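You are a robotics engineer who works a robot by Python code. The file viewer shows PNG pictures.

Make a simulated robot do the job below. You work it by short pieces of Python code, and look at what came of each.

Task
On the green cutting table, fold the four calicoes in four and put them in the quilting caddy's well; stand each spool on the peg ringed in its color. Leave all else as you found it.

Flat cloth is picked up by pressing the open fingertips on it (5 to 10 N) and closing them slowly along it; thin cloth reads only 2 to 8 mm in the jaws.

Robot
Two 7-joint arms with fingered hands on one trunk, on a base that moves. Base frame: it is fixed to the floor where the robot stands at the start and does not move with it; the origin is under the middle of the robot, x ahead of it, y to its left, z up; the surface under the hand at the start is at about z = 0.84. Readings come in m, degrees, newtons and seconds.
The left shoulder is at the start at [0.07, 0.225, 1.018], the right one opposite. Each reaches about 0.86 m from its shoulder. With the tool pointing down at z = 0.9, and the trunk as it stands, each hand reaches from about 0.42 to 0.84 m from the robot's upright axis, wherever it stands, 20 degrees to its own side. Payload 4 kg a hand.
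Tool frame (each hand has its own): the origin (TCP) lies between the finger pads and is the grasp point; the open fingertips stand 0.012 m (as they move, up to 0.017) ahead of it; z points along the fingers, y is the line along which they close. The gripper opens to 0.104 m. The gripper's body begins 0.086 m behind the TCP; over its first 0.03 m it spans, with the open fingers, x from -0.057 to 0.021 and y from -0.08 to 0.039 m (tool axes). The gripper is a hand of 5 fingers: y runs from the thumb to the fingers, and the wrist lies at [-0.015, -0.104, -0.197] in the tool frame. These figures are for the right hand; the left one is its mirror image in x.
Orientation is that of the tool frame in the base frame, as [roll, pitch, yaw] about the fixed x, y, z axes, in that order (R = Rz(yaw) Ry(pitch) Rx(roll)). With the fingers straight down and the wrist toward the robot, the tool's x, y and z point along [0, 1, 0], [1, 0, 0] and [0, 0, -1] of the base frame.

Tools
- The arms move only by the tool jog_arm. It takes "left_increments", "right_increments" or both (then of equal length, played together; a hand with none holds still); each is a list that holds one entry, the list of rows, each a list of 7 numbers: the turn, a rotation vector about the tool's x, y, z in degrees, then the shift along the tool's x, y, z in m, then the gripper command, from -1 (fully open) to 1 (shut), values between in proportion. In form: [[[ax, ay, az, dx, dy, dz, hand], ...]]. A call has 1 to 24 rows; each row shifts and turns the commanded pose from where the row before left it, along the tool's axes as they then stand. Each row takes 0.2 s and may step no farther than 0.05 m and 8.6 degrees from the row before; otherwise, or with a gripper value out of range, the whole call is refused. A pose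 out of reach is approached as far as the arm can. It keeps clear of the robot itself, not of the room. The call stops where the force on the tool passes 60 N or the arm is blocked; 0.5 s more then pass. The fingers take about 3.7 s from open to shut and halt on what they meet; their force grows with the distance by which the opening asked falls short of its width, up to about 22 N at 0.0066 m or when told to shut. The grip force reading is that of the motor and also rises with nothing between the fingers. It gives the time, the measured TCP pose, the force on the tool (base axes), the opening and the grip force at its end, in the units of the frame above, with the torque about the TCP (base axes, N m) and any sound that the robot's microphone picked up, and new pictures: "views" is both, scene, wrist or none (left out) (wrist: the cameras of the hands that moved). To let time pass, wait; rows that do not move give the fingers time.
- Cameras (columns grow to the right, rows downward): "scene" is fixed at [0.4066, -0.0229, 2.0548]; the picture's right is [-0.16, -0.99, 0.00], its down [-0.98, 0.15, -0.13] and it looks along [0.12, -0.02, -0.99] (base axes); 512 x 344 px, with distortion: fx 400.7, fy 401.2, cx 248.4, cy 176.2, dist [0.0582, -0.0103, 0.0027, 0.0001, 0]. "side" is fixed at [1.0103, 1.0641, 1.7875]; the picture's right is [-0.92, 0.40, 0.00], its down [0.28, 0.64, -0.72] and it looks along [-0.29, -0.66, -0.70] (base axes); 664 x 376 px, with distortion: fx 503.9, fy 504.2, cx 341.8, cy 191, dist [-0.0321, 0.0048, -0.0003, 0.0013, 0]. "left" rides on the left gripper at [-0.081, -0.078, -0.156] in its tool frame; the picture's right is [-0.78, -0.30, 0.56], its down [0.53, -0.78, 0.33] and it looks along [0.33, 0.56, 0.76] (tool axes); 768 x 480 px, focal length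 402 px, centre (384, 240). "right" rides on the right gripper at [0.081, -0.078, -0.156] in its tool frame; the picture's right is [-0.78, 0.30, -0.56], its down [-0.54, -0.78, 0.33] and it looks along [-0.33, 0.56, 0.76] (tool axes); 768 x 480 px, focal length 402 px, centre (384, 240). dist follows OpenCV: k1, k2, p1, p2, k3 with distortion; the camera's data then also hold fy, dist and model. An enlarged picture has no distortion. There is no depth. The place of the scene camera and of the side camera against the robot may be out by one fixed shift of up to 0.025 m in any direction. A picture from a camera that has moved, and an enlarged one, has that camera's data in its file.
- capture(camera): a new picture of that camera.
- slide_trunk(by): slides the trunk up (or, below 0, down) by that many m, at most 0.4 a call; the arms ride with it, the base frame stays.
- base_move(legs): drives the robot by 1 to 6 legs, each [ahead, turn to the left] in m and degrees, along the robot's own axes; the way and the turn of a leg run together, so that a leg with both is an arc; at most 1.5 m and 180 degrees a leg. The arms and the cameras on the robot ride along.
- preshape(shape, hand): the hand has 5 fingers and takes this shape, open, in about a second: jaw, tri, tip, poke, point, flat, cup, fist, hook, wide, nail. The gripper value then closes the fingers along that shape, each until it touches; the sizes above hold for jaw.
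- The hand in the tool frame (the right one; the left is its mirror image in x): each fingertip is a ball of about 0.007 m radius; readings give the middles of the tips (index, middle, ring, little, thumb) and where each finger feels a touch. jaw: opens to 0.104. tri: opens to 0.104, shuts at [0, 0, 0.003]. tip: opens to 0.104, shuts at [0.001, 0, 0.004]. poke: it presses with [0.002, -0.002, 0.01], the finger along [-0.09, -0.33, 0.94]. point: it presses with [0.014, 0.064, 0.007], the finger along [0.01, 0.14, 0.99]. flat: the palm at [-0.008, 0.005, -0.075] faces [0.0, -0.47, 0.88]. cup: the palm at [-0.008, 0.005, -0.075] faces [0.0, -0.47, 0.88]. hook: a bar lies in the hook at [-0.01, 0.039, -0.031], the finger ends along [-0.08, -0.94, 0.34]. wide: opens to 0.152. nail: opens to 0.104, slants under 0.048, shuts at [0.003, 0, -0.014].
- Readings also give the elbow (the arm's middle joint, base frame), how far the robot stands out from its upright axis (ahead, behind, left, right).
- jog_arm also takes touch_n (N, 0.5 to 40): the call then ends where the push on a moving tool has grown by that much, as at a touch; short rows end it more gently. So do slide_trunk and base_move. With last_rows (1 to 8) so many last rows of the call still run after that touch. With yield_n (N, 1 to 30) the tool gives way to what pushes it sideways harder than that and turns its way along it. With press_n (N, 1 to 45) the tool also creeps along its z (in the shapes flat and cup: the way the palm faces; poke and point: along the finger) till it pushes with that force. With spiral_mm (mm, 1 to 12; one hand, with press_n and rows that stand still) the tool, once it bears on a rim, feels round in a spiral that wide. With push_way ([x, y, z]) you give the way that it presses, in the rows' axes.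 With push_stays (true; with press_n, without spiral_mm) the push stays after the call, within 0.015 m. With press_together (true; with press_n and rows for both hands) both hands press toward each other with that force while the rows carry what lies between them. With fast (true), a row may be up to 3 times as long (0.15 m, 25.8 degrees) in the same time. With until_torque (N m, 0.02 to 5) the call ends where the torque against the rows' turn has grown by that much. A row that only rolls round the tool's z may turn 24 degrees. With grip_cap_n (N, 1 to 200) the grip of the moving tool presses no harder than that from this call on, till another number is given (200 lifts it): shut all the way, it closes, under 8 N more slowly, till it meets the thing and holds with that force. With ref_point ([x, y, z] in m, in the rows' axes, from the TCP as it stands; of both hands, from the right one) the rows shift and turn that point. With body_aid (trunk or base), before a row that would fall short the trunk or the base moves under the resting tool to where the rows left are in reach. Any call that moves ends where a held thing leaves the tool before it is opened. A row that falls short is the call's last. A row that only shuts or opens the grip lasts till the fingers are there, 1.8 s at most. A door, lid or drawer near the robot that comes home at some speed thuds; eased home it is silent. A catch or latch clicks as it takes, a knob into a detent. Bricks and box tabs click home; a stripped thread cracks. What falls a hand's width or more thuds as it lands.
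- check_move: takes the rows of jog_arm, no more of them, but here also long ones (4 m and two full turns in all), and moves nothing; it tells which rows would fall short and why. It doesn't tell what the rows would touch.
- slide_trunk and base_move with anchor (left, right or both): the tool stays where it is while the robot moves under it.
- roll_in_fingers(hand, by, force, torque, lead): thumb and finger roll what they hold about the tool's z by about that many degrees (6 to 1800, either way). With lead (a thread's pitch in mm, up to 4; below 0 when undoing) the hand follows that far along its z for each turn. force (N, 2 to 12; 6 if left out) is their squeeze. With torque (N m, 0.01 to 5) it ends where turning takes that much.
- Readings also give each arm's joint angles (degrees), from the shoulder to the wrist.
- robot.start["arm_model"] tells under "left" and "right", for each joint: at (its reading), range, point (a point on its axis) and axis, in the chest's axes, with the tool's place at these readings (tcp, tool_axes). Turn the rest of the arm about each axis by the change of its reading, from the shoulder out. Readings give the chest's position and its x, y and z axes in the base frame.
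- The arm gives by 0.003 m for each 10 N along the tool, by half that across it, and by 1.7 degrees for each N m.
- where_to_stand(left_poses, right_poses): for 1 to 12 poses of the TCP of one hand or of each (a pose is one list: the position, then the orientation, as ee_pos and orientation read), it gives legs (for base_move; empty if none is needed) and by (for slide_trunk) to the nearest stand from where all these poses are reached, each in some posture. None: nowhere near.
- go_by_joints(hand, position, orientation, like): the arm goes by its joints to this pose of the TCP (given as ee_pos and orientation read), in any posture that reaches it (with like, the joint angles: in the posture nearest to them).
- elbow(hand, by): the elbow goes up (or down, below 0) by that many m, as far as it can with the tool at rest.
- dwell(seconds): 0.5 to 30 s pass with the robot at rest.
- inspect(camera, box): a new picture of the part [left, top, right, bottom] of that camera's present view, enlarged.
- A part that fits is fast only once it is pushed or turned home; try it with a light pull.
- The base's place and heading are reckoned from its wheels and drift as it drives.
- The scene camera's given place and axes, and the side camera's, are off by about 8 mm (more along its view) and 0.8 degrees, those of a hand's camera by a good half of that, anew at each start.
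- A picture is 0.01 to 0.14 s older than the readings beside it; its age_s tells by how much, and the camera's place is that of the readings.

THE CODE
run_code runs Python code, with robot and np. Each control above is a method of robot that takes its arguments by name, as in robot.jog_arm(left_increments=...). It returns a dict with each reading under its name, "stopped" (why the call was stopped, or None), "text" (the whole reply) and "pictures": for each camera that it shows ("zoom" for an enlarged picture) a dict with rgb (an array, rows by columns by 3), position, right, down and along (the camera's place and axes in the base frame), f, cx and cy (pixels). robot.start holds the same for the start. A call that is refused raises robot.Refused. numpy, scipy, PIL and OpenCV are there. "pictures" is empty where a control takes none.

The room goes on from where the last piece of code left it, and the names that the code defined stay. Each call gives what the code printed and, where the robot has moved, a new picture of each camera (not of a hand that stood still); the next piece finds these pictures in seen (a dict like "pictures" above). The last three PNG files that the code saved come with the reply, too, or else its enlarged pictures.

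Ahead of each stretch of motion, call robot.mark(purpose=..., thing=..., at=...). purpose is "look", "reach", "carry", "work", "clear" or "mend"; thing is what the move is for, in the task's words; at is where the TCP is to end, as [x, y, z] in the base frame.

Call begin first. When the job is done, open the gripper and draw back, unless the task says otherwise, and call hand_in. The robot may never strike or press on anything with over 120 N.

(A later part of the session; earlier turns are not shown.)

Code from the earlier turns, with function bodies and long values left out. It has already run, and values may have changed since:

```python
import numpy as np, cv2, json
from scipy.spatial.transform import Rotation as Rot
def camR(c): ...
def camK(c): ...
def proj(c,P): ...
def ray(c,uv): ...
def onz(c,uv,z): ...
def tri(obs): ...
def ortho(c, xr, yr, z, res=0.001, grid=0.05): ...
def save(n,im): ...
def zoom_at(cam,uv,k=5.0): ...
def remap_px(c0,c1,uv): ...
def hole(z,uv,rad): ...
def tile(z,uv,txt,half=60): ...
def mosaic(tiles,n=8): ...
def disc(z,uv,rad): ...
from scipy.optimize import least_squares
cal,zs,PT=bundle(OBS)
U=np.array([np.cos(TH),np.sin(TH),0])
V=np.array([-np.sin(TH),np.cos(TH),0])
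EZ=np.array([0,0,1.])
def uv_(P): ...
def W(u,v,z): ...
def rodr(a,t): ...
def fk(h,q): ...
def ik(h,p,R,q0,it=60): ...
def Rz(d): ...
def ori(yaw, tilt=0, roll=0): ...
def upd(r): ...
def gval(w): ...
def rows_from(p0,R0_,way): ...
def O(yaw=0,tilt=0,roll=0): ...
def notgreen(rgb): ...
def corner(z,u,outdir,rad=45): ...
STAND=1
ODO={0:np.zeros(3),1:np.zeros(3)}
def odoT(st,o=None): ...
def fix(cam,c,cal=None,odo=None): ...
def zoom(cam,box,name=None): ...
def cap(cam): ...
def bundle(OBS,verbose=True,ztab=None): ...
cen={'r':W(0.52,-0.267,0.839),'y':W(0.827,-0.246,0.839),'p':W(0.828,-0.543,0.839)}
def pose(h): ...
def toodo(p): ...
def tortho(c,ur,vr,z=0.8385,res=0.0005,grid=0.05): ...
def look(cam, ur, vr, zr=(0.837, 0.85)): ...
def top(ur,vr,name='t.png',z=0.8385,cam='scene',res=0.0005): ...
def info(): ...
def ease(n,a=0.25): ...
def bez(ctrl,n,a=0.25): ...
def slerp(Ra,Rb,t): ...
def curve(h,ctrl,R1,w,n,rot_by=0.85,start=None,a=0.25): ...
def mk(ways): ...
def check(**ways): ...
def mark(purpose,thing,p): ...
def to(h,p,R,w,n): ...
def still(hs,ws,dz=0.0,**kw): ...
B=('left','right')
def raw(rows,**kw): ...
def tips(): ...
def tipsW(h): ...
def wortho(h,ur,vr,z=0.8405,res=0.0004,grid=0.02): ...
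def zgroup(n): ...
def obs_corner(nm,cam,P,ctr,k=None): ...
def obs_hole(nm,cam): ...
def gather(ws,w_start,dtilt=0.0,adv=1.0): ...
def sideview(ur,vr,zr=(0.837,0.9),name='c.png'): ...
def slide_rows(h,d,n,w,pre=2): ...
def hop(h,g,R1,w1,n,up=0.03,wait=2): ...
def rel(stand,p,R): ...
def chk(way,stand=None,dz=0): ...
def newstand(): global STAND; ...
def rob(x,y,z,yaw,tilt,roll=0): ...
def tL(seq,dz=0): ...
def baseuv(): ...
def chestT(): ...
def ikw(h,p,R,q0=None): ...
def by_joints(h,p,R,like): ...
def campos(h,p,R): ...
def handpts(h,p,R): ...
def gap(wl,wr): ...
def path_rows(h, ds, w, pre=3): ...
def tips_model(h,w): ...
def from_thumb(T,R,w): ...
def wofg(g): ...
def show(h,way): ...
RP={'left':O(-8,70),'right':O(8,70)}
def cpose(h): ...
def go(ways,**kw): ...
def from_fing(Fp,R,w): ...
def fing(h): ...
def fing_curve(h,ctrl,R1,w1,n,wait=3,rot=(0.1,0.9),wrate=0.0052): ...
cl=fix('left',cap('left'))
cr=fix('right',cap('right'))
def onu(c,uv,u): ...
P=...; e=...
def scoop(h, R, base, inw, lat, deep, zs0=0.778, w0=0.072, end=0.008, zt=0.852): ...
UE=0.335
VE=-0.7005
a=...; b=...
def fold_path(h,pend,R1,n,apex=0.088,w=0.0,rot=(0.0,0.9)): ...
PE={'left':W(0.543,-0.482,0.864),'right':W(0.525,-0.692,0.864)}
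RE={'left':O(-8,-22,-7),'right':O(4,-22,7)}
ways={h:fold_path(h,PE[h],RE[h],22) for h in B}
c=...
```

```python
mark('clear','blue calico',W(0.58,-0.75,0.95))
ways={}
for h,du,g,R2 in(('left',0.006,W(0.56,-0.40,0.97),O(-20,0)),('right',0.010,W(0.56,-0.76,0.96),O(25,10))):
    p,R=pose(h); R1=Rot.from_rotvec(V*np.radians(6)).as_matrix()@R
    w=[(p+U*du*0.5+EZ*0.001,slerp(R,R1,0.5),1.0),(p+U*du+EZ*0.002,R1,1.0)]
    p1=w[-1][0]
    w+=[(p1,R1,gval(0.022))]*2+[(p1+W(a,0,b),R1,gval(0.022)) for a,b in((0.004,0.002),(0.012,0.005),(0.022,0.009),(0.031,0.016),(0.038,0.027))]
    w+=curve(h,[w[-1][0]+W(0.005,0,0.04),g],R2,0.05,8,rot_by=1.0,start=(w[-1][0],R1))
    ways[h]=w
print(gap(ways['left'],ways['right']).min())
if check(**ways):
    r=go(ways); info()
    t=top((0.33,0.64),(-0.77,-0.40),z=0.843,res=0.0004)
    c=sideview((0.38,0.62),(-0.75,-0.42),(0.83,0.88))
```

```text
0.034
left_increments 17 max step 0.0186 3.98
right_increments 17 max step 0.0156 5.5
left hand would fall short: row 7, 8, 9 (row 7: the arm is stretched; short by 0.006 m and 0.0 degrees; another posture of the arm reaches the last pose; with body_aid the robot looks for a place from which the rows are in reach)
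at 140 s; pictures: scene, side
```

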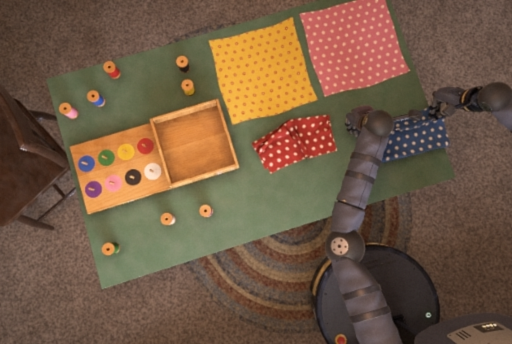

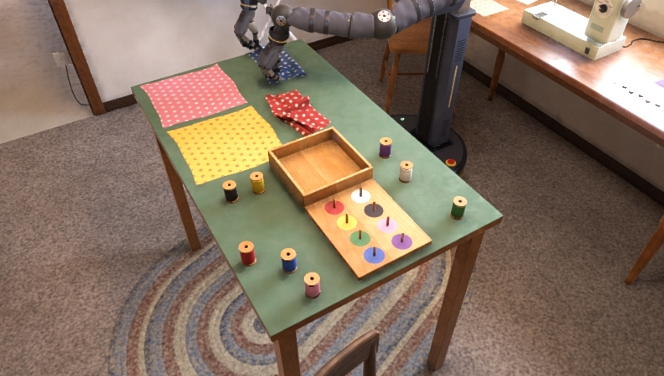

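```python
def rotW(R,axis,deg): return Rot.from_rotvec(np.array(axis)*np.radians(deg)).as_matrix()@R
ways={}
for h,du,g,R2 in(('left',0.006,W(0.54,-0.40,0.97),O(-20,0)),('right',0.010,W(0.54,-0.76,0.96),O(25,10))):
    p,R=pose(h); R1=rotW(R,V,4)
    w=[(p+U*du*0.5+EZ*0.001,slerp(R,R1,0.5),1.0),(p+U*du+EZ*0.002,R1,1.0)]
    p1=w[-1][0]
    w+=[(p1,R1,gval(0.022))]*2+[(p1+W(a,0,b),rotW(R1,V,-t),gval(0.022)) for a,b,t in((0.004,0.002,1),(0.012,0.005,4),(0.022,0.009,8),(0.031,0.016,12),(0.038,0.027,15))]
    w+=curve(h,[w[-1][0]+W(0.003,0,0.04),g],R2,0.05,8,rot_by=1.0,start=(w[-1][0],w[-1][1]))
    ways[h]=w
if check(**ways):
    r=go(ways); info()
    t=top((0.33,0.64),(-0.77,-0.40),z=0.843,res=0.0004)
    c=sideview((0.38,0.62),(-0.75,-0.42),(0.83,0.88))
```

```text
left_increments 17 max step 0.0195 4.0
right_increments 17 max step 0.0164 4.0
every row is in reach
left uvz [ 0.5409 -0.4008  0.9701] F [-0.5, -1.9, -0.7] w 0.0482 g 0.1 q [75.2, 28.0, -62.5, 81.4, 56.2, -75.5, 28.6] elbow z 1.071
right uvz [ 0.5399 -0.7595  0.9599] F [0.6, 1.6, 0.2] w 0.0488 g 0.0 q [78.0, 50.8, -73.6, 84.3, 76.3, -50.1, 7.5] elbow z 1.098
stopped None clock 144.6
at 145 s; pictures: scene, right, left, side, t.png, c.png
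```

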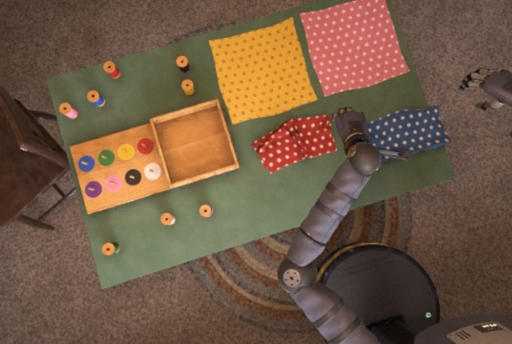

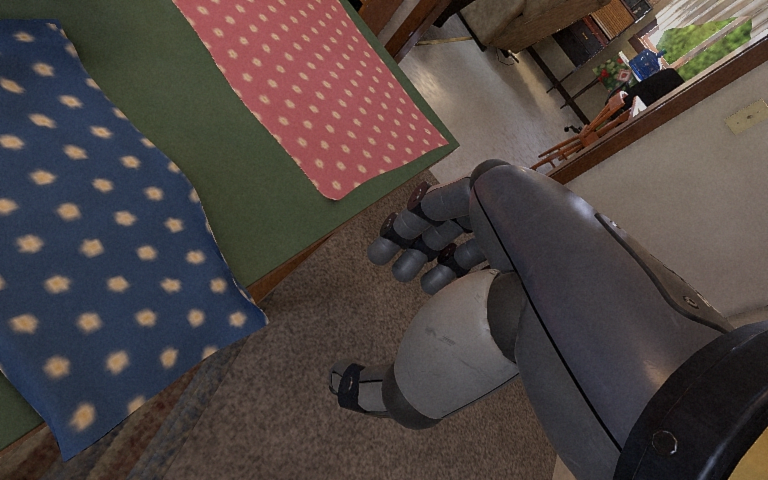

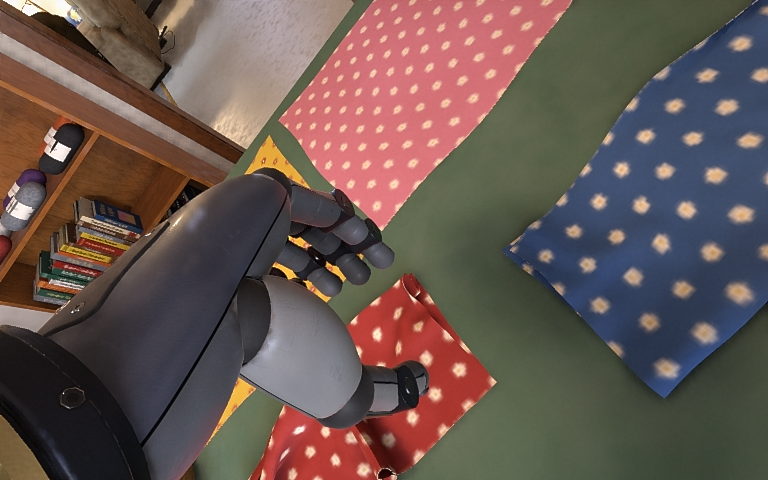

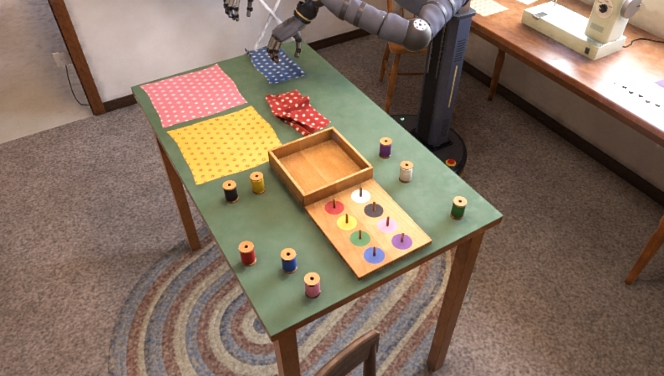

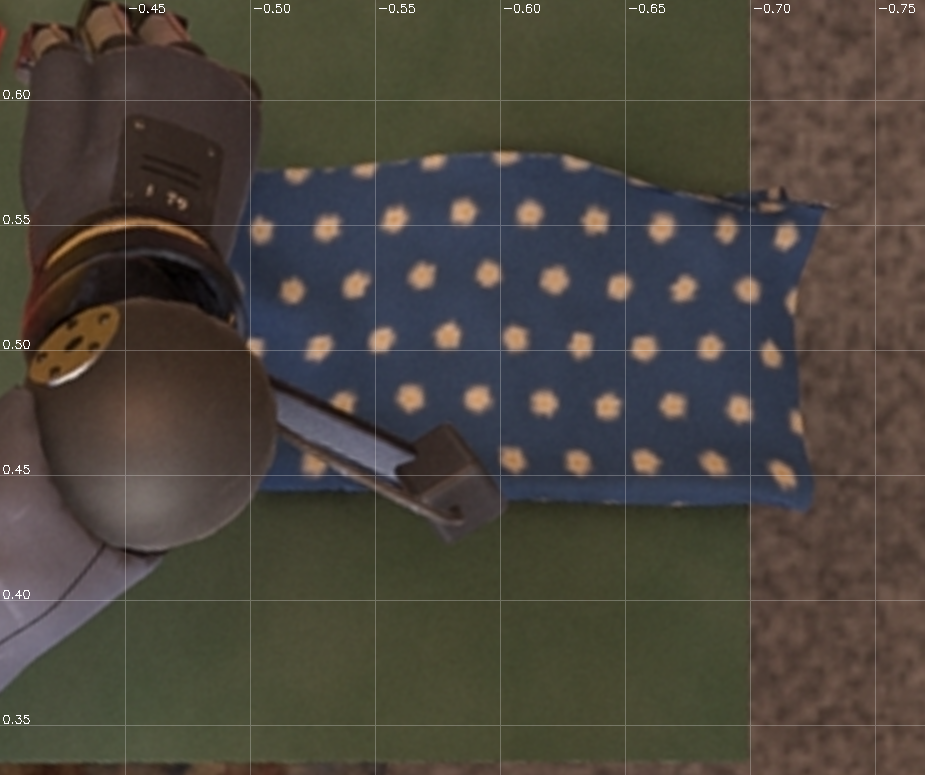

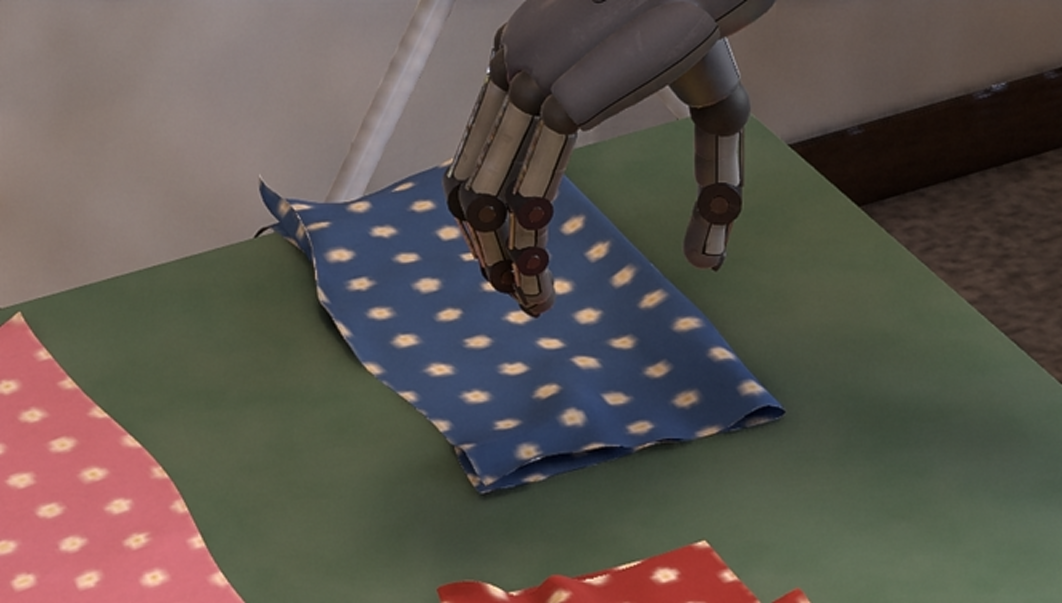

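```python
SF=(0.06,-0.495,0)
Rs_=O(82,70)
g=from_thumb(W(0.503,-0.745,0.778),Rs_,0.072)
print(chk({'right':[(W(.62,-.79,.92),O(45,30)),(g,Rs_),(W(.503,-.708,.86),Rs_),(W(.51,-.6,.93),O(86,25)),(W(.51,-.49,.865),O(90,-22)),(W(.51,-.45,.9),O(90,-10))]},SF))
print(chk({'left':[(W(.6,-.4,.97),O(-50)),(W(.51,-.57,.86),O(-85,-20)),(W(.51,-.5,1.02),O(-80,0)),(W(.66,-.05,1.05),O(-30,0)),(W(.73,.02,1.0),O(0,10)),(W(.60,.02,.885),O(0,25))]},SF))
mark('reach','blue calico',W(0.503,-0.708,0.86))
r=upd(robot.base_move(legs=[[0.183,1.8]])); print(r['stopped']); newstand(); print(baseuv()); info()
```

```text
every row is in reach
every row is in reach
None
(array([ 0.0637, -0.497 ]), np.float64(0.39079264786084966))
left uvz [ 0.7201 -0.3785  0.9704] F [1.1, -1.0, -2.2] w 0.0482 g 0.1 q [75.1, 29.1, -62.3, 84.4, 56.0, -76.4, 30.2] elbow z 1.071
right uvz [ 0.7319 -0.7374  0.9604] F [0.8, 2.7, 2.1] w 0.0488 g 0.1 q [78.0, 52.3, -73.5, 87.1, 75.5, -50.2, 9.1] elbow z 1.1
stopped None clock 146.2
at 146 s; pictures: scene, right, left, side
```

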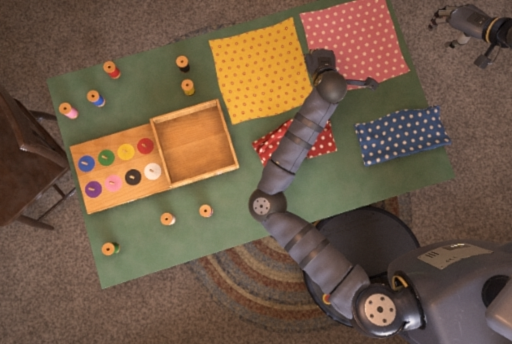

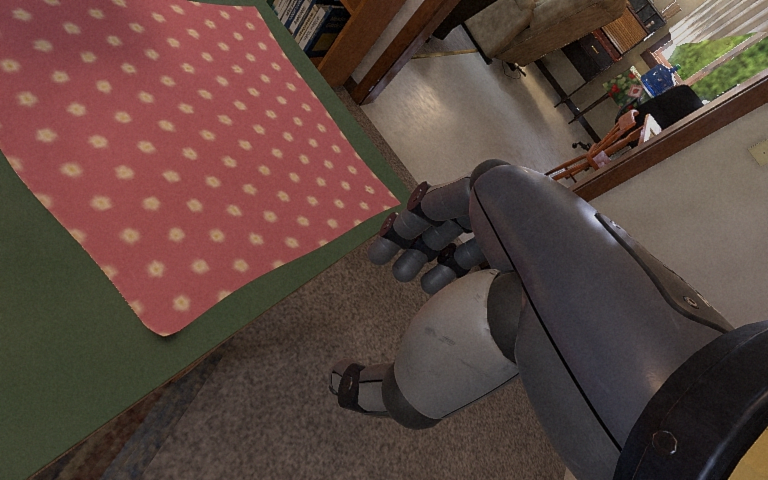

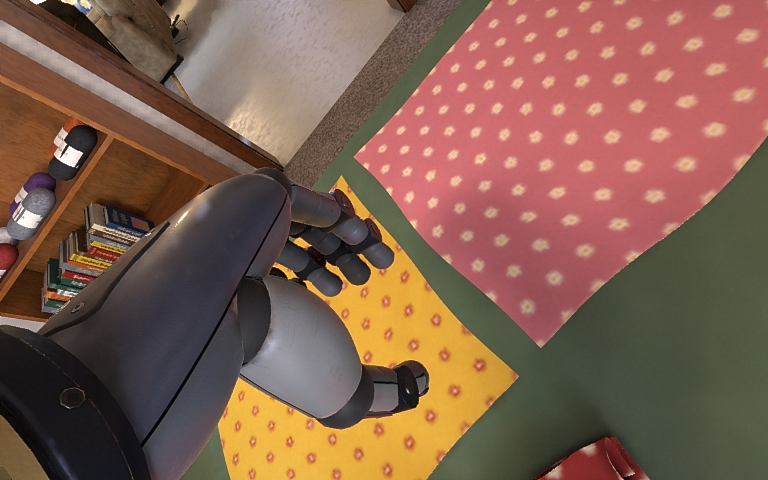

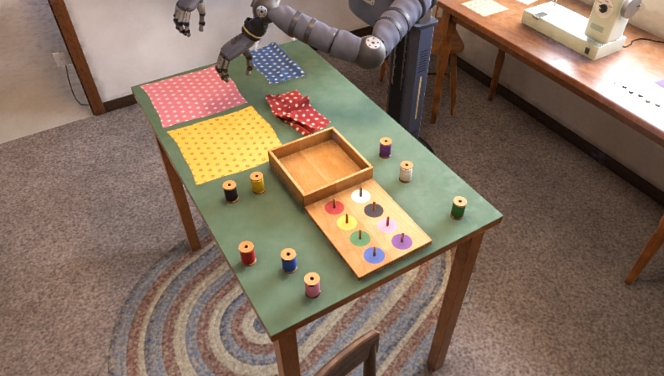

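```python
def reloc(obs,show=True):
    obs=[o for o in obs if o]; o0=ODO[STAND].copy()
    def res(x):
        r=[]
        for n,cam,z,uv in obs:
            c=fix(cam,z,None,{STAND:x}); r.append((proj(c,PT[n])[0]-uv)/c['f']*((PT[n]-c['position'])@c['along'])/0.001)
        return np.r_[np.concatenate(r),(x-o0)/[0.01,0.01,0.008]]
    sol=least_squares(res,o0,loss='soft_l1',x_scale=0.01); ODO[STAND]=sol.x
    print('odo change mm/deg',((sol.x-o0)*[1000,1000,57.3]).round(2),'res mm',res(sol.x)[:-3].round(1))
    if show: save('m.png',mosaic([tile(o[2],o[3],o[1]+o[0]) for o in obs]))
reloc([obs_corner(n,'left',PT[n],cen[n[0]]) for n in('yNR','pNL','pFL','yFR')]+[obs_corner(n,'right',PT[n],cen[n[0]]) for n in('pFR',)])
t=top((0.38,0.64),(-0.77,-0.42),z=0.843,res=0.0004)
RS=O(84,70); WP=0.066
TPs=W(0.505,-0.752,0.785); g=from_thumb(TPs,RS,WP)
wr=curve('right',[W(0.62,-0.80,0.94),g-V*0.05+EZ*0.03,g],RS,WP,18,rot_by=0.92)
for i in (5,8,11,13,15,17):
    p,R,gg=wr[i]; t_=p+tips_model('right',WP)@R.T; print(i,np.r_[uv_(t_[4]),t_[4,2]].round(3),np.r_[uv_(t_[1]),t_[1,2]].round(3))
if check(right=wr):
    r=go(dict(right=wr)); info()
    t_=tipsW('right'); print(np.c_[uv_(t_),t_[:,2]].round(3).tolist())
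```

```text
odo change mm/deg [-2.72 -2.21  0.06] res mm [ 0.8  0.  -0.4  0.5  0.5 -0.6 -0.2 -0.5 -0.1 -1.7]
5 [ 0.629 -0.793  0.914] [ 0.688 -0.752  0.953]
8 [ 0.584 -0.802  0.882] [ 0.631 -0.761  0.934]
11 [ 0.542 -0.798  0.845] [ 0.576 -0.759  0.908]
13 [ 0.518 -0.785  0.817] [ 0.543 -0.751  0.887]
15 [ 0.506 -0.765  0.794] [ 0.522 -0.736  0.868]
17 [ 0.505 -0.752  0.785] [ 0.519 -0.725  0.861]
right_increments 18 max step 0.0196 4.91
every row is in reach
left uvz [ 0.7182 -0.3805  0.9695] F [1.0, -0.4, -1.2] w 0.0482 g 0.0 q [75.1, 29.1, -62.3, 84.3, 55.9, -76.4, 30.2] elbow z 1.072
right uvz [ 0.5054 -0.7407  0.8238] F [3.5, 1.6, 1.6] w 0.0638 g 0.1 q [10.7, 35.6, -7.9, 65.6, 143.7, -95.3, -102.4] elbow z 0.878
stopped None clock 150.7
[[0.502, -0.723, 0.86], [0.518, -0.724, 0.86], [0.535, -0.73, 0.861], [0.549, -0.743, 0.868], [0.504, -0.752, 0.785]]
at 151 s; pictures: scene, right, side, m.png, t.png
```

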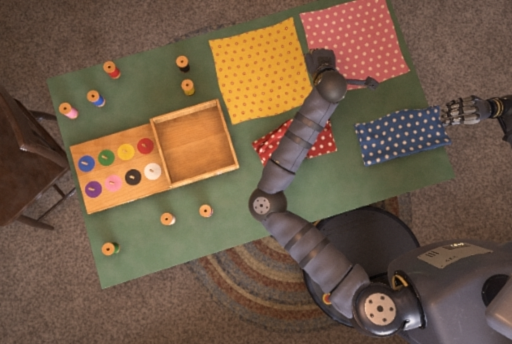

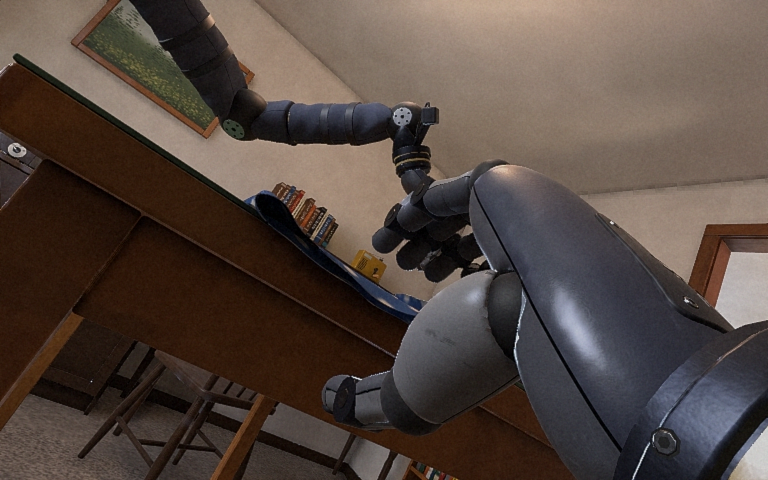

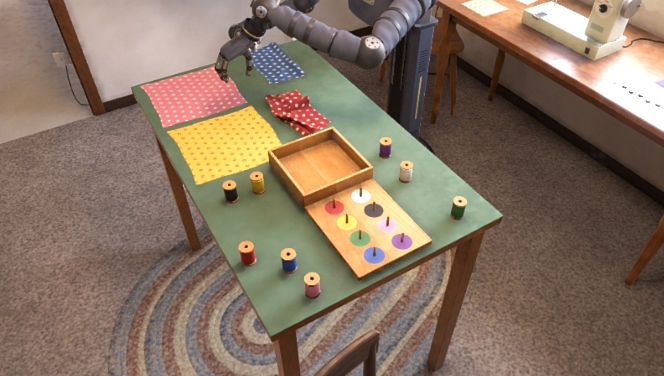

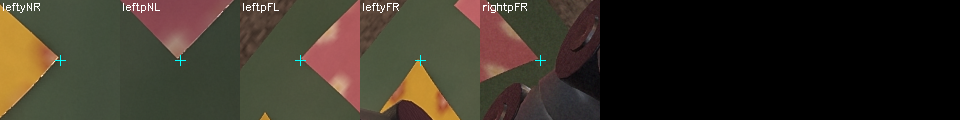

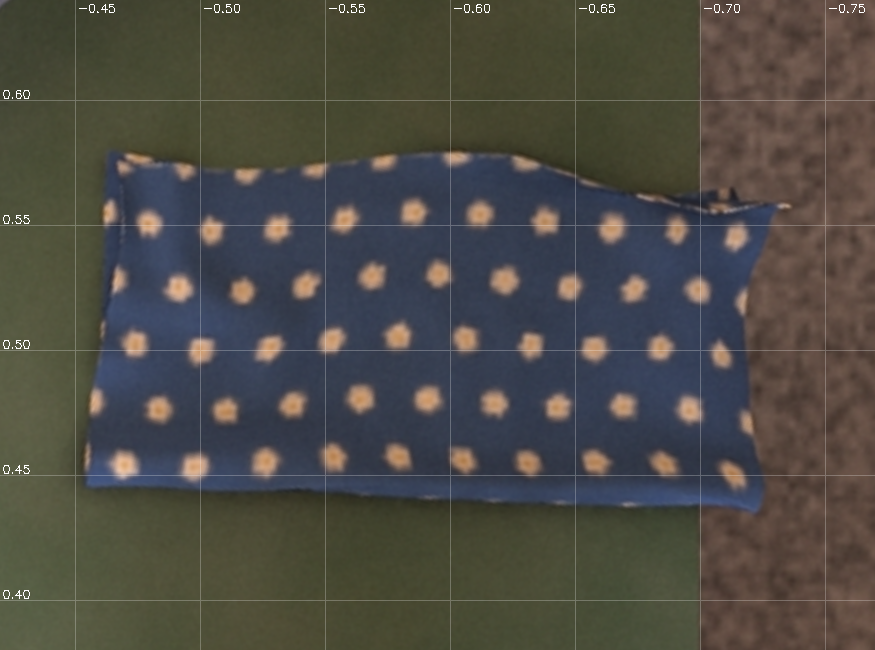

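```python
a=zoom('right',[230,170,440,340]); save('a.png',a['rgb'])
wr=scoop('right',RS,W(0.508,VE,0),V,0,0.0,zs0=0.785,w0=0.066,end=0.013)
if check(right=wr):
    r=go(dict(right=wr)); info(); tips()
    b=zoom('right',[210,180,470,400]); save('b.png',b['rgb'])
    t=top((0.38,0.64),(-0.77,-0.42),z=0.843,res=0.0004)
```

```text
right_increments 18 max step 0.015 0.27
every row is in reach
left uvz [ 0.7181 -0.3805  0.9696] F [0.3, -1.1, -0.4] w 0.0482 g 0.0 q [75.1, 29.1, -62.3, 84.3, 56.0, -76.4, 30.2] elbow z 1.071
right uvz [ 0.5073 -0.7013  0.8605] F [3.6, 1.2, 0.9] w 0.0 g 15.2 q [8.1, 35.1, -7.1, 78.1, 143.2, -86.3, -96.8] elbow z 0.873
stopped None clock 154.8
left [[-0.0063, 0.0318, 0.0044], [0.012, 0.0318, 0.0043], [0.0278, 0.0332, 0.0001], [-0.0002, -0.0328, 0.0026]] [-179.7, 0.1, 80.3] [0.21, 0.01, -0.21]
right [[0.0073, 0.004, 0.0049], [-0.011, 0.004, 0.0049], [-0.0279, 0.0003, 0.0004], [-0.0012, -0.0103, 0.0043]] [110.0, -0.2, -177.8] [0.05, 0.2, 0.08]
at 156 s; pictures: scene, right, side, a.png, b.png, t.png
```

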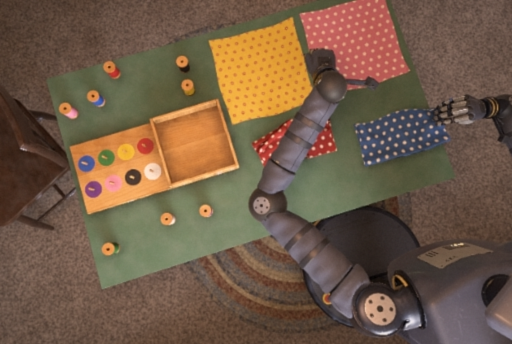

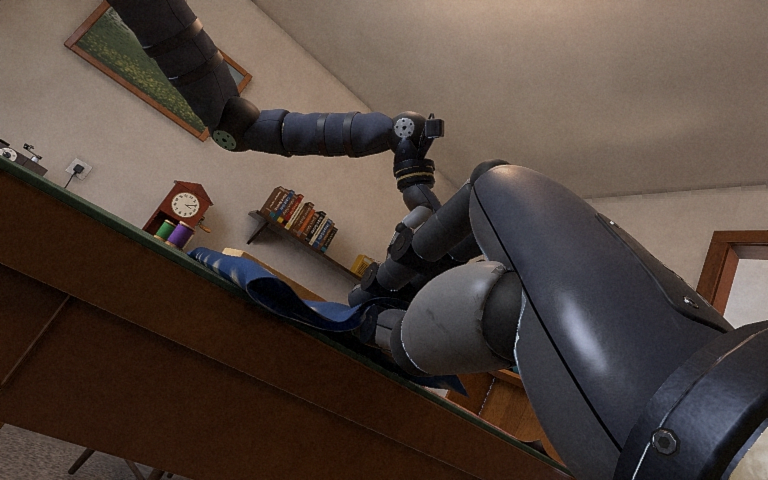

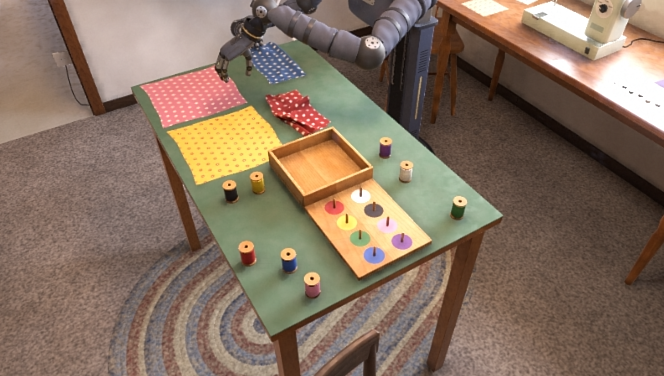

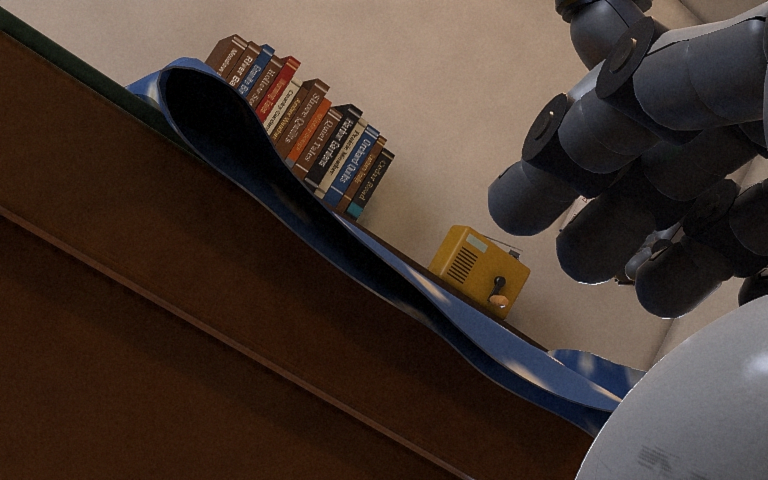

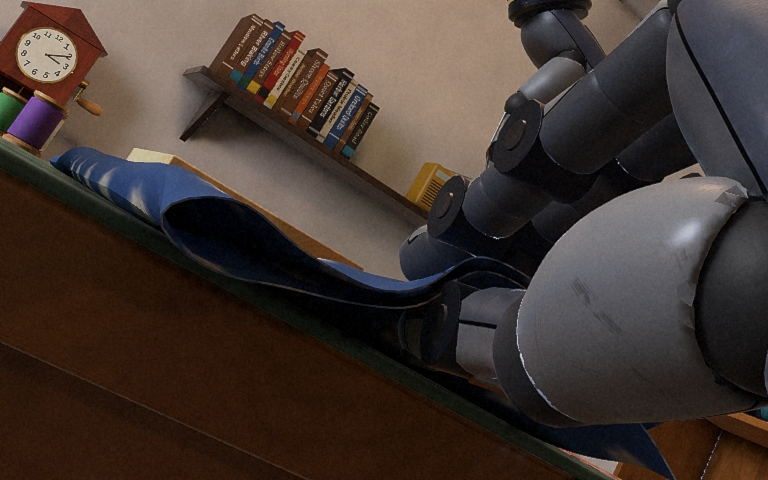

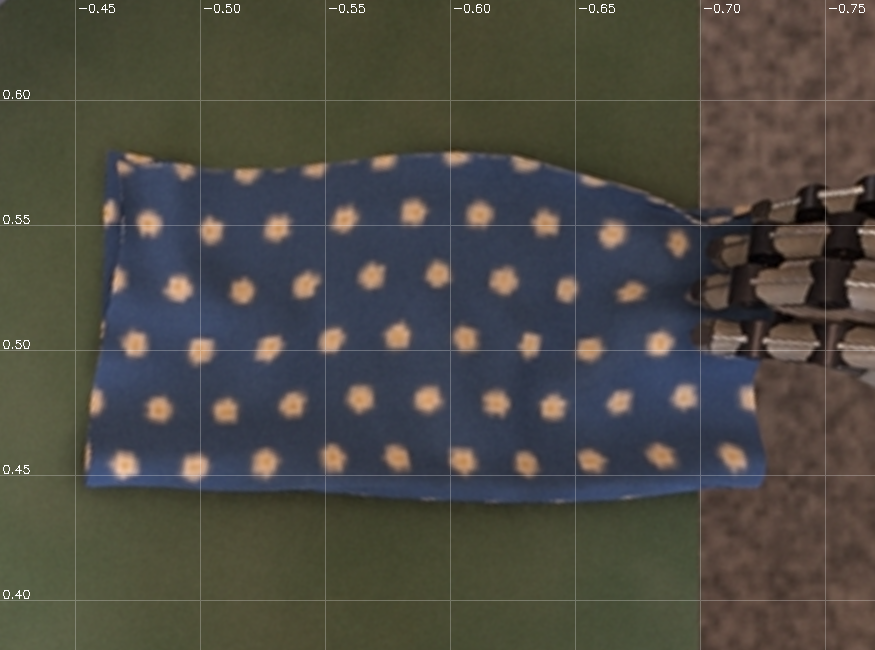

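```python
PEr=W(0.517,-0.481,0.868)
wr=fold_path('right',PEr,O(89,-24),22,apex=0.09)
wl=curve('left',[W(0.66,-0.30,0.98),W(0.60,-0.27,0.97)],O(-65,0),0.05,22)
print(gap(wl,wr).min())
if check(left=wl,right=wr):
    mark('work','blue calico',PEr)
    r=go(dict(left=wl,right=wr)); info()
    t=top((0.38,0.64),(-0.72,-0.40),z=0.845,res=0.0004)
    c=sideview((0.42,0.60),(-0.63,-0.42),(0.84,0.89))
```

```text
0.12
left_increments 22 max step 0.0091 2.51
right_increments 22 max step 0.0147 4.75
every row is in reach
left uvz [ 0.5976 -0.2694  0.9714] F [2.8, -3.1, -1.8] w 0.0482 g 0.0 q [64.4, 53.3, -49.7, 97.6, 94.1, -77.9, -27.5] elbow z 1.061
right uvz [ 0.5164 -0.4805  0.8686] F [-0.4, 1.9, 1.7] w 0.0 g 21.9 q [64.7, 14.0, -68.0, 95.8, 69.0, -93.5, -14.5] elbow z 1.007
stopped None clock 160.9
at 161 s; pictures: scene, right, left, side, t.png, c.png
```

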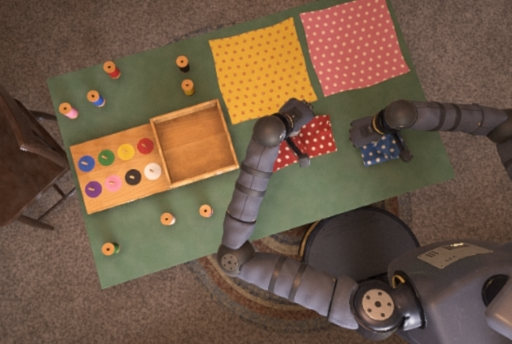

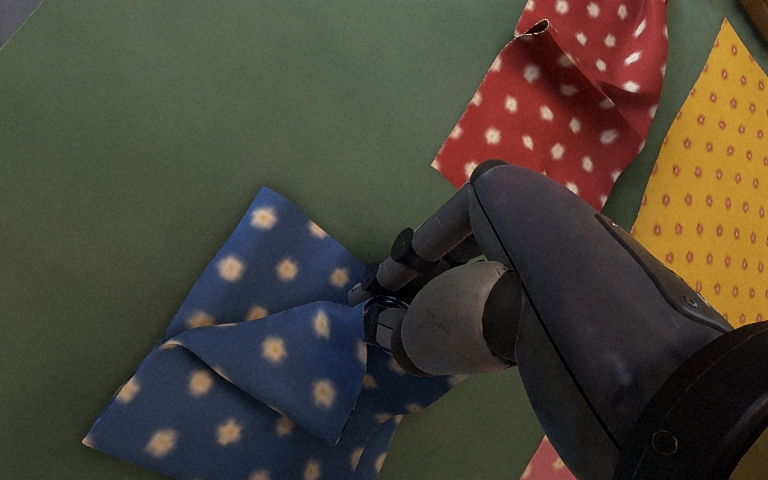

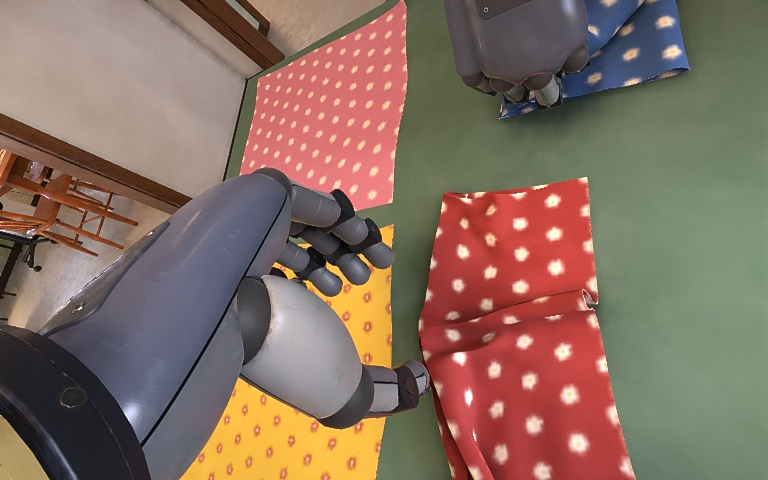

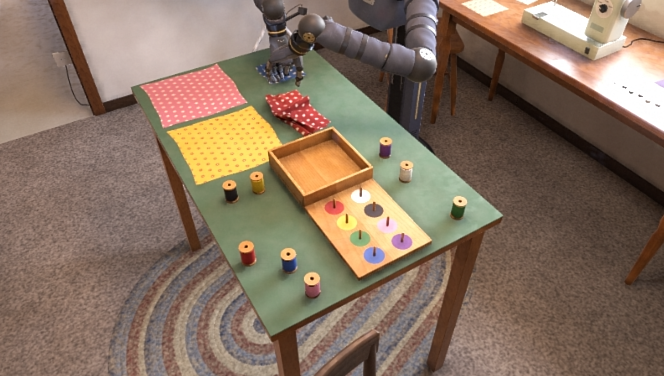

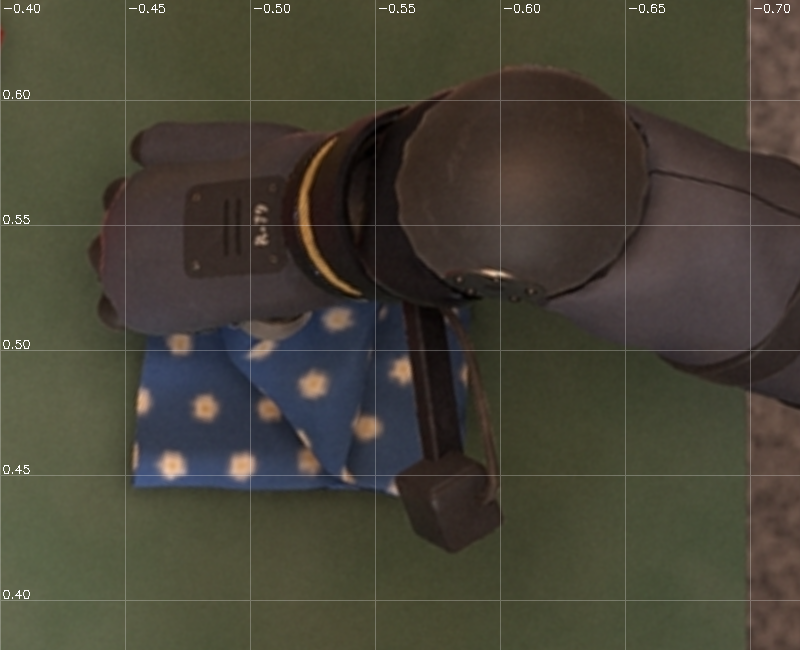

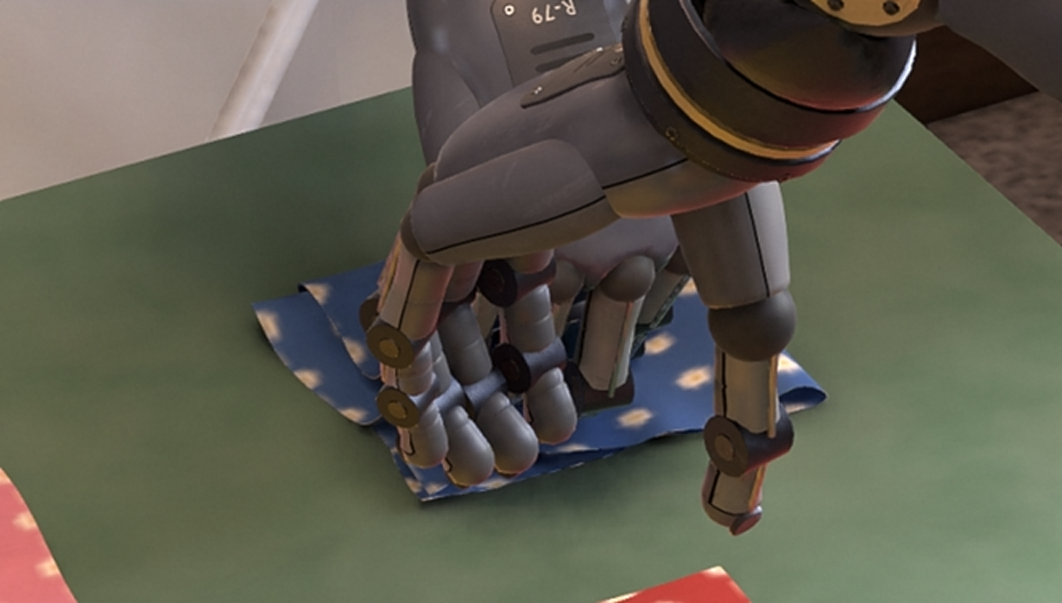

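```python
a=zoom('right',[60,160,500,480]); save('a.png',a['rgb'])
b=zoom('left',[470,0,720,140]); save('b.png',b['rgb'])
save('c.png',wortho('right',(0.42,0.60),(-0.62,-0.44),z=0.855,res=0.0003))
```

```text
at 161 s; pictures: a.png, b.png, c.png
```

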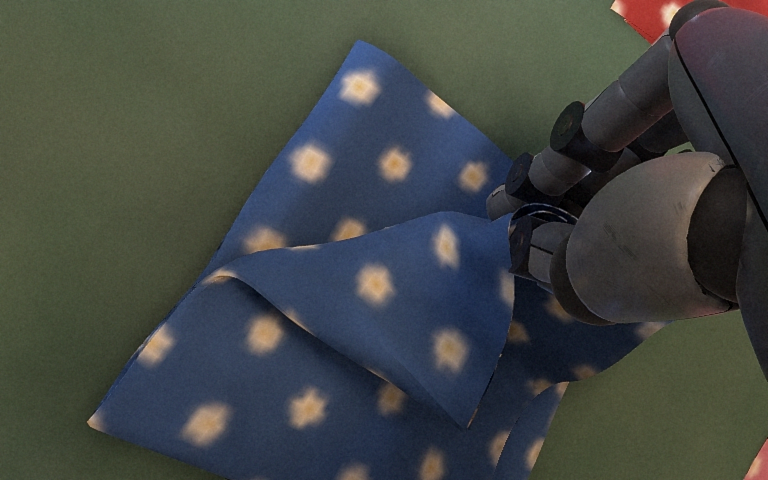

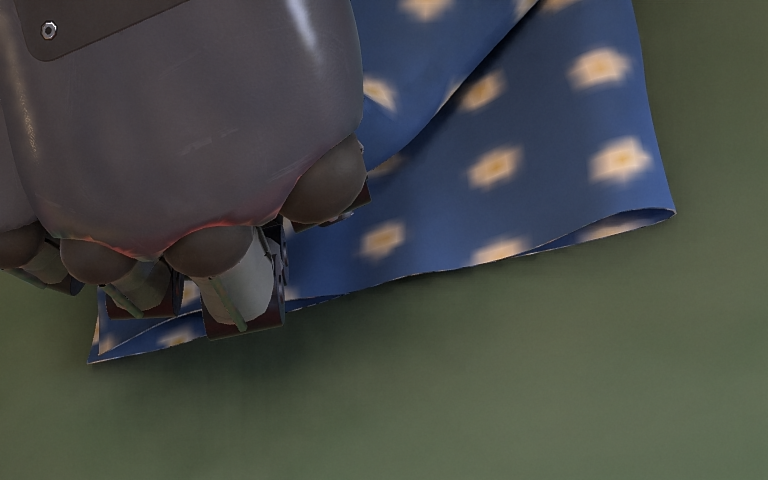

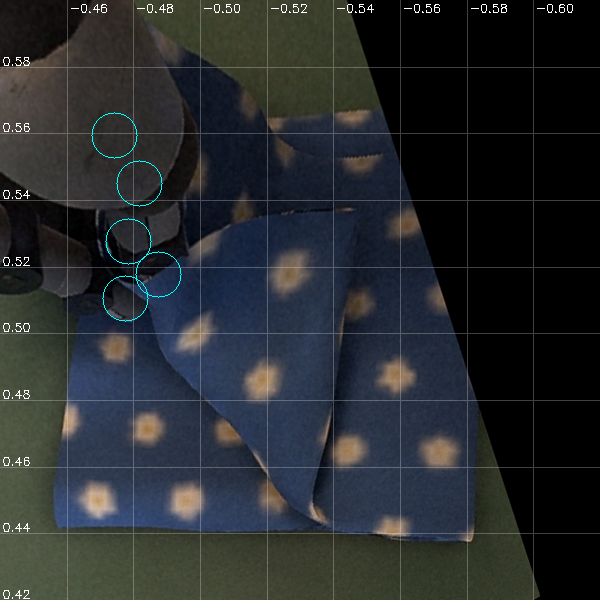

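```python
def release_way(h,fw,end,R2,w2,n=7,wopen=0.024):
    p,R=pose(h); side=np.cross(EZ,fw)
    w=[(p,R,gval(wopen))]*3+[(p+fw*a+EZ*b,rotW(R,side,-t),gval(wopen)) for a,b,t in((0.003,0.002,1),(0.010,0.005,3),(0.019,0.010,6),(0.027,0.018,9),(0.033,0.030,12))]
    return w+curve(h,[w[-1][0]+EZ*0.03,end],R2,w2,n,rot_by=1.0,start=(w[-1][0],w[-1][1]))
mark('clear','blue calico',W(0.56,-0.56,0.94))
wr=release_way('right',V,W(0.55,-0.56,0.945),O(95,5),0.012)
if check(right=wr):
    r=go(dict(right=wr)); info()
    t=top((0.38,0.64),(-0.72,-0.40),z=0.85,res=0.0004)
    c=sideview((0.42,0.60),(-0.63,-0.42),(0.84,0.89))
```

```text
right_increments 15 max step 0.0225 3.0
every row is in reach
left uvz [ 0.5977 -0.2695  0.9713] F [-0.1, -1.1, -1.7] w 0.0482 g 0.1 q [65.2, 53.7, -50.8, 97.6, 94.6, -77.3, -27.5] elbow z 1.064
right uvz [ 0.5502 -0.5601  0.9448] F [1.1, 0.8, 1.3] w 0.0117 g 0.0 q [57.6, 32.5, -45.9, 99.0, 92.7, -84.8, -39.2] elbow z 0.998
stopped None clock 165.0
at 165 s; pictures: scene, right, side, t.png, c.png
```

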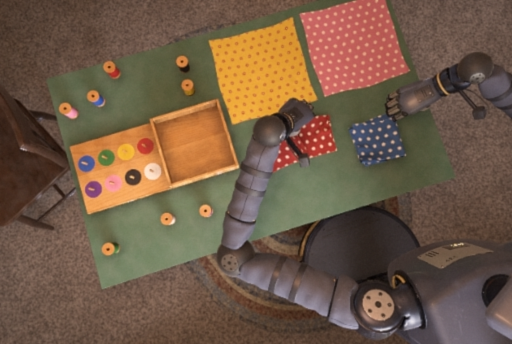

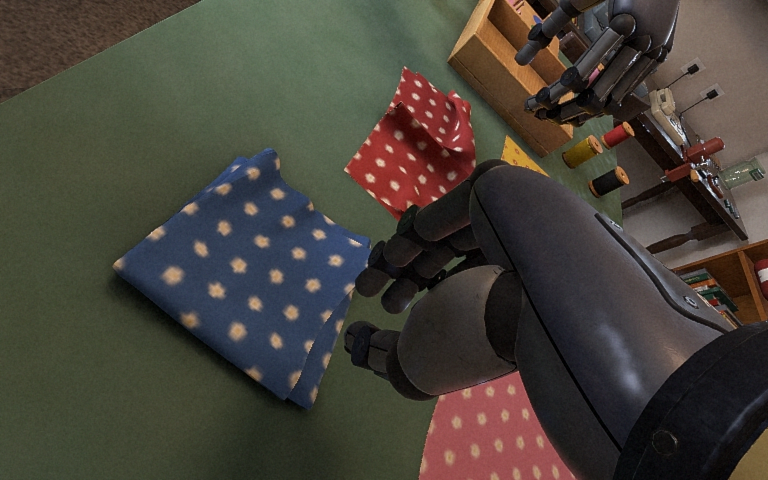

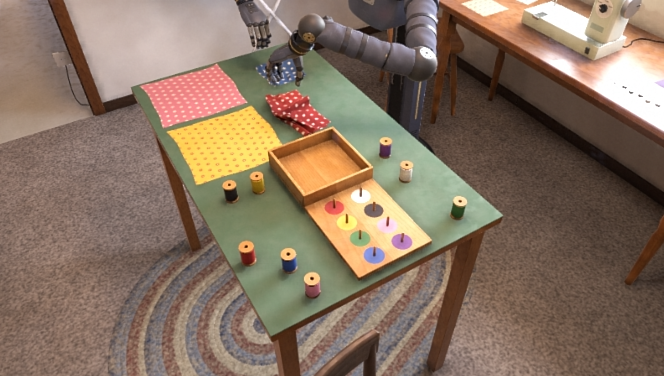

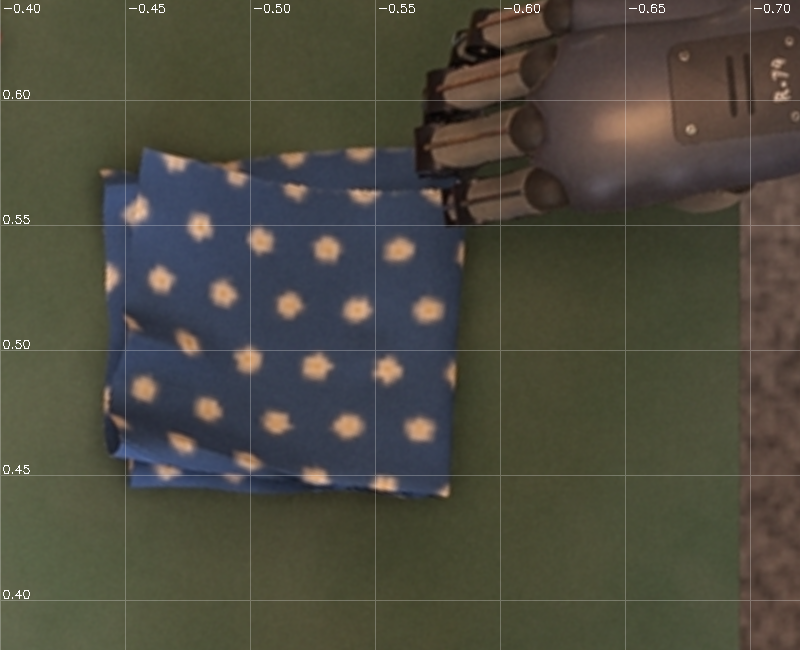

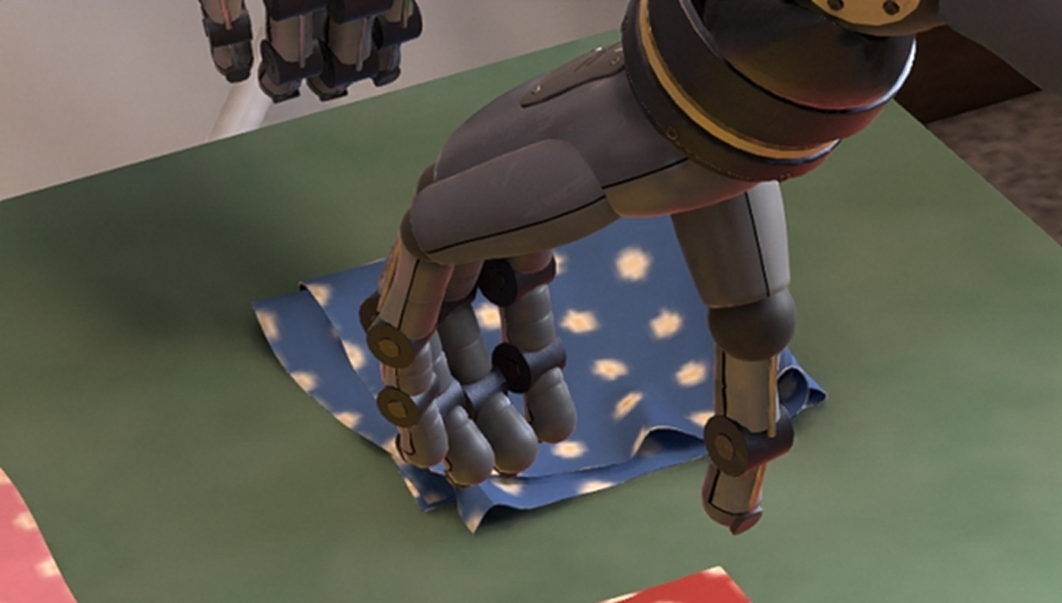

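```python
wq=0.041; Rq=O(-93,-2)
g=W(0.505,-0.572,0.8535)
wl=curve('left',[W(0.53,-0.48,0.99),g+EZ*0.09,g],Rq,wq,16)
wr=curve('right',[W(0.66,-0.70,0.97),W(0.72,-0.74,0.96)],O(25,0),0.012,11); wr+=[wr[-1]]*5
print(gap(wl,wr))
if check(left=wl,right=wr):
    mark('reach','blue calico',g)
    r=go(dict(left=wl,right=wr)); info(); 
    t_=tipsW('left'); print(np.c_[uv_(t_),t_[:,2]].round(4).tolist())
    a=zoom('left',[300,150,640,420]); save('a.png',a['rgb'])
```

```text
[0.186 0.185 0.185 0.182 0.181 0.184 0.19  0.177 0.161 0.155 0.147 0.14  0.143 0.153 0.162 0.168]
left_increments 16 max step 0.0287 2.07
right_increments 16 max step 0.0275 7.5
every row is in reach
left uvz [ 0.5043 -0.5721  0.8535] F [0.2, -3.7, 0.8] w 0.0394 g 0.0 q [62.1, 17.0, -71.3, 97.0, 76.8, -69.0, -22.0] elbow z 0.994
right uvz [ 0.7208 -0.7397  0.9598] F [0.4, 1.3, 1.1] w 0.0117 g 0.1 q [63.6, 40.3, -43.6, 82.6, 62.1, -77.0, 3.4] elbow z 1.036
stopped None clock 168.7
[[0.4964, -0.5986, 0.8482], [0.5139, -0.6018, 0.8485], [0.5302, -0.6011, 0.8531], [0.5458, -0.6046, 0.865], [0.5054, -0.5437, 0.8511]]
at 169 s; pictures: scene, right, left, side, a.png
```

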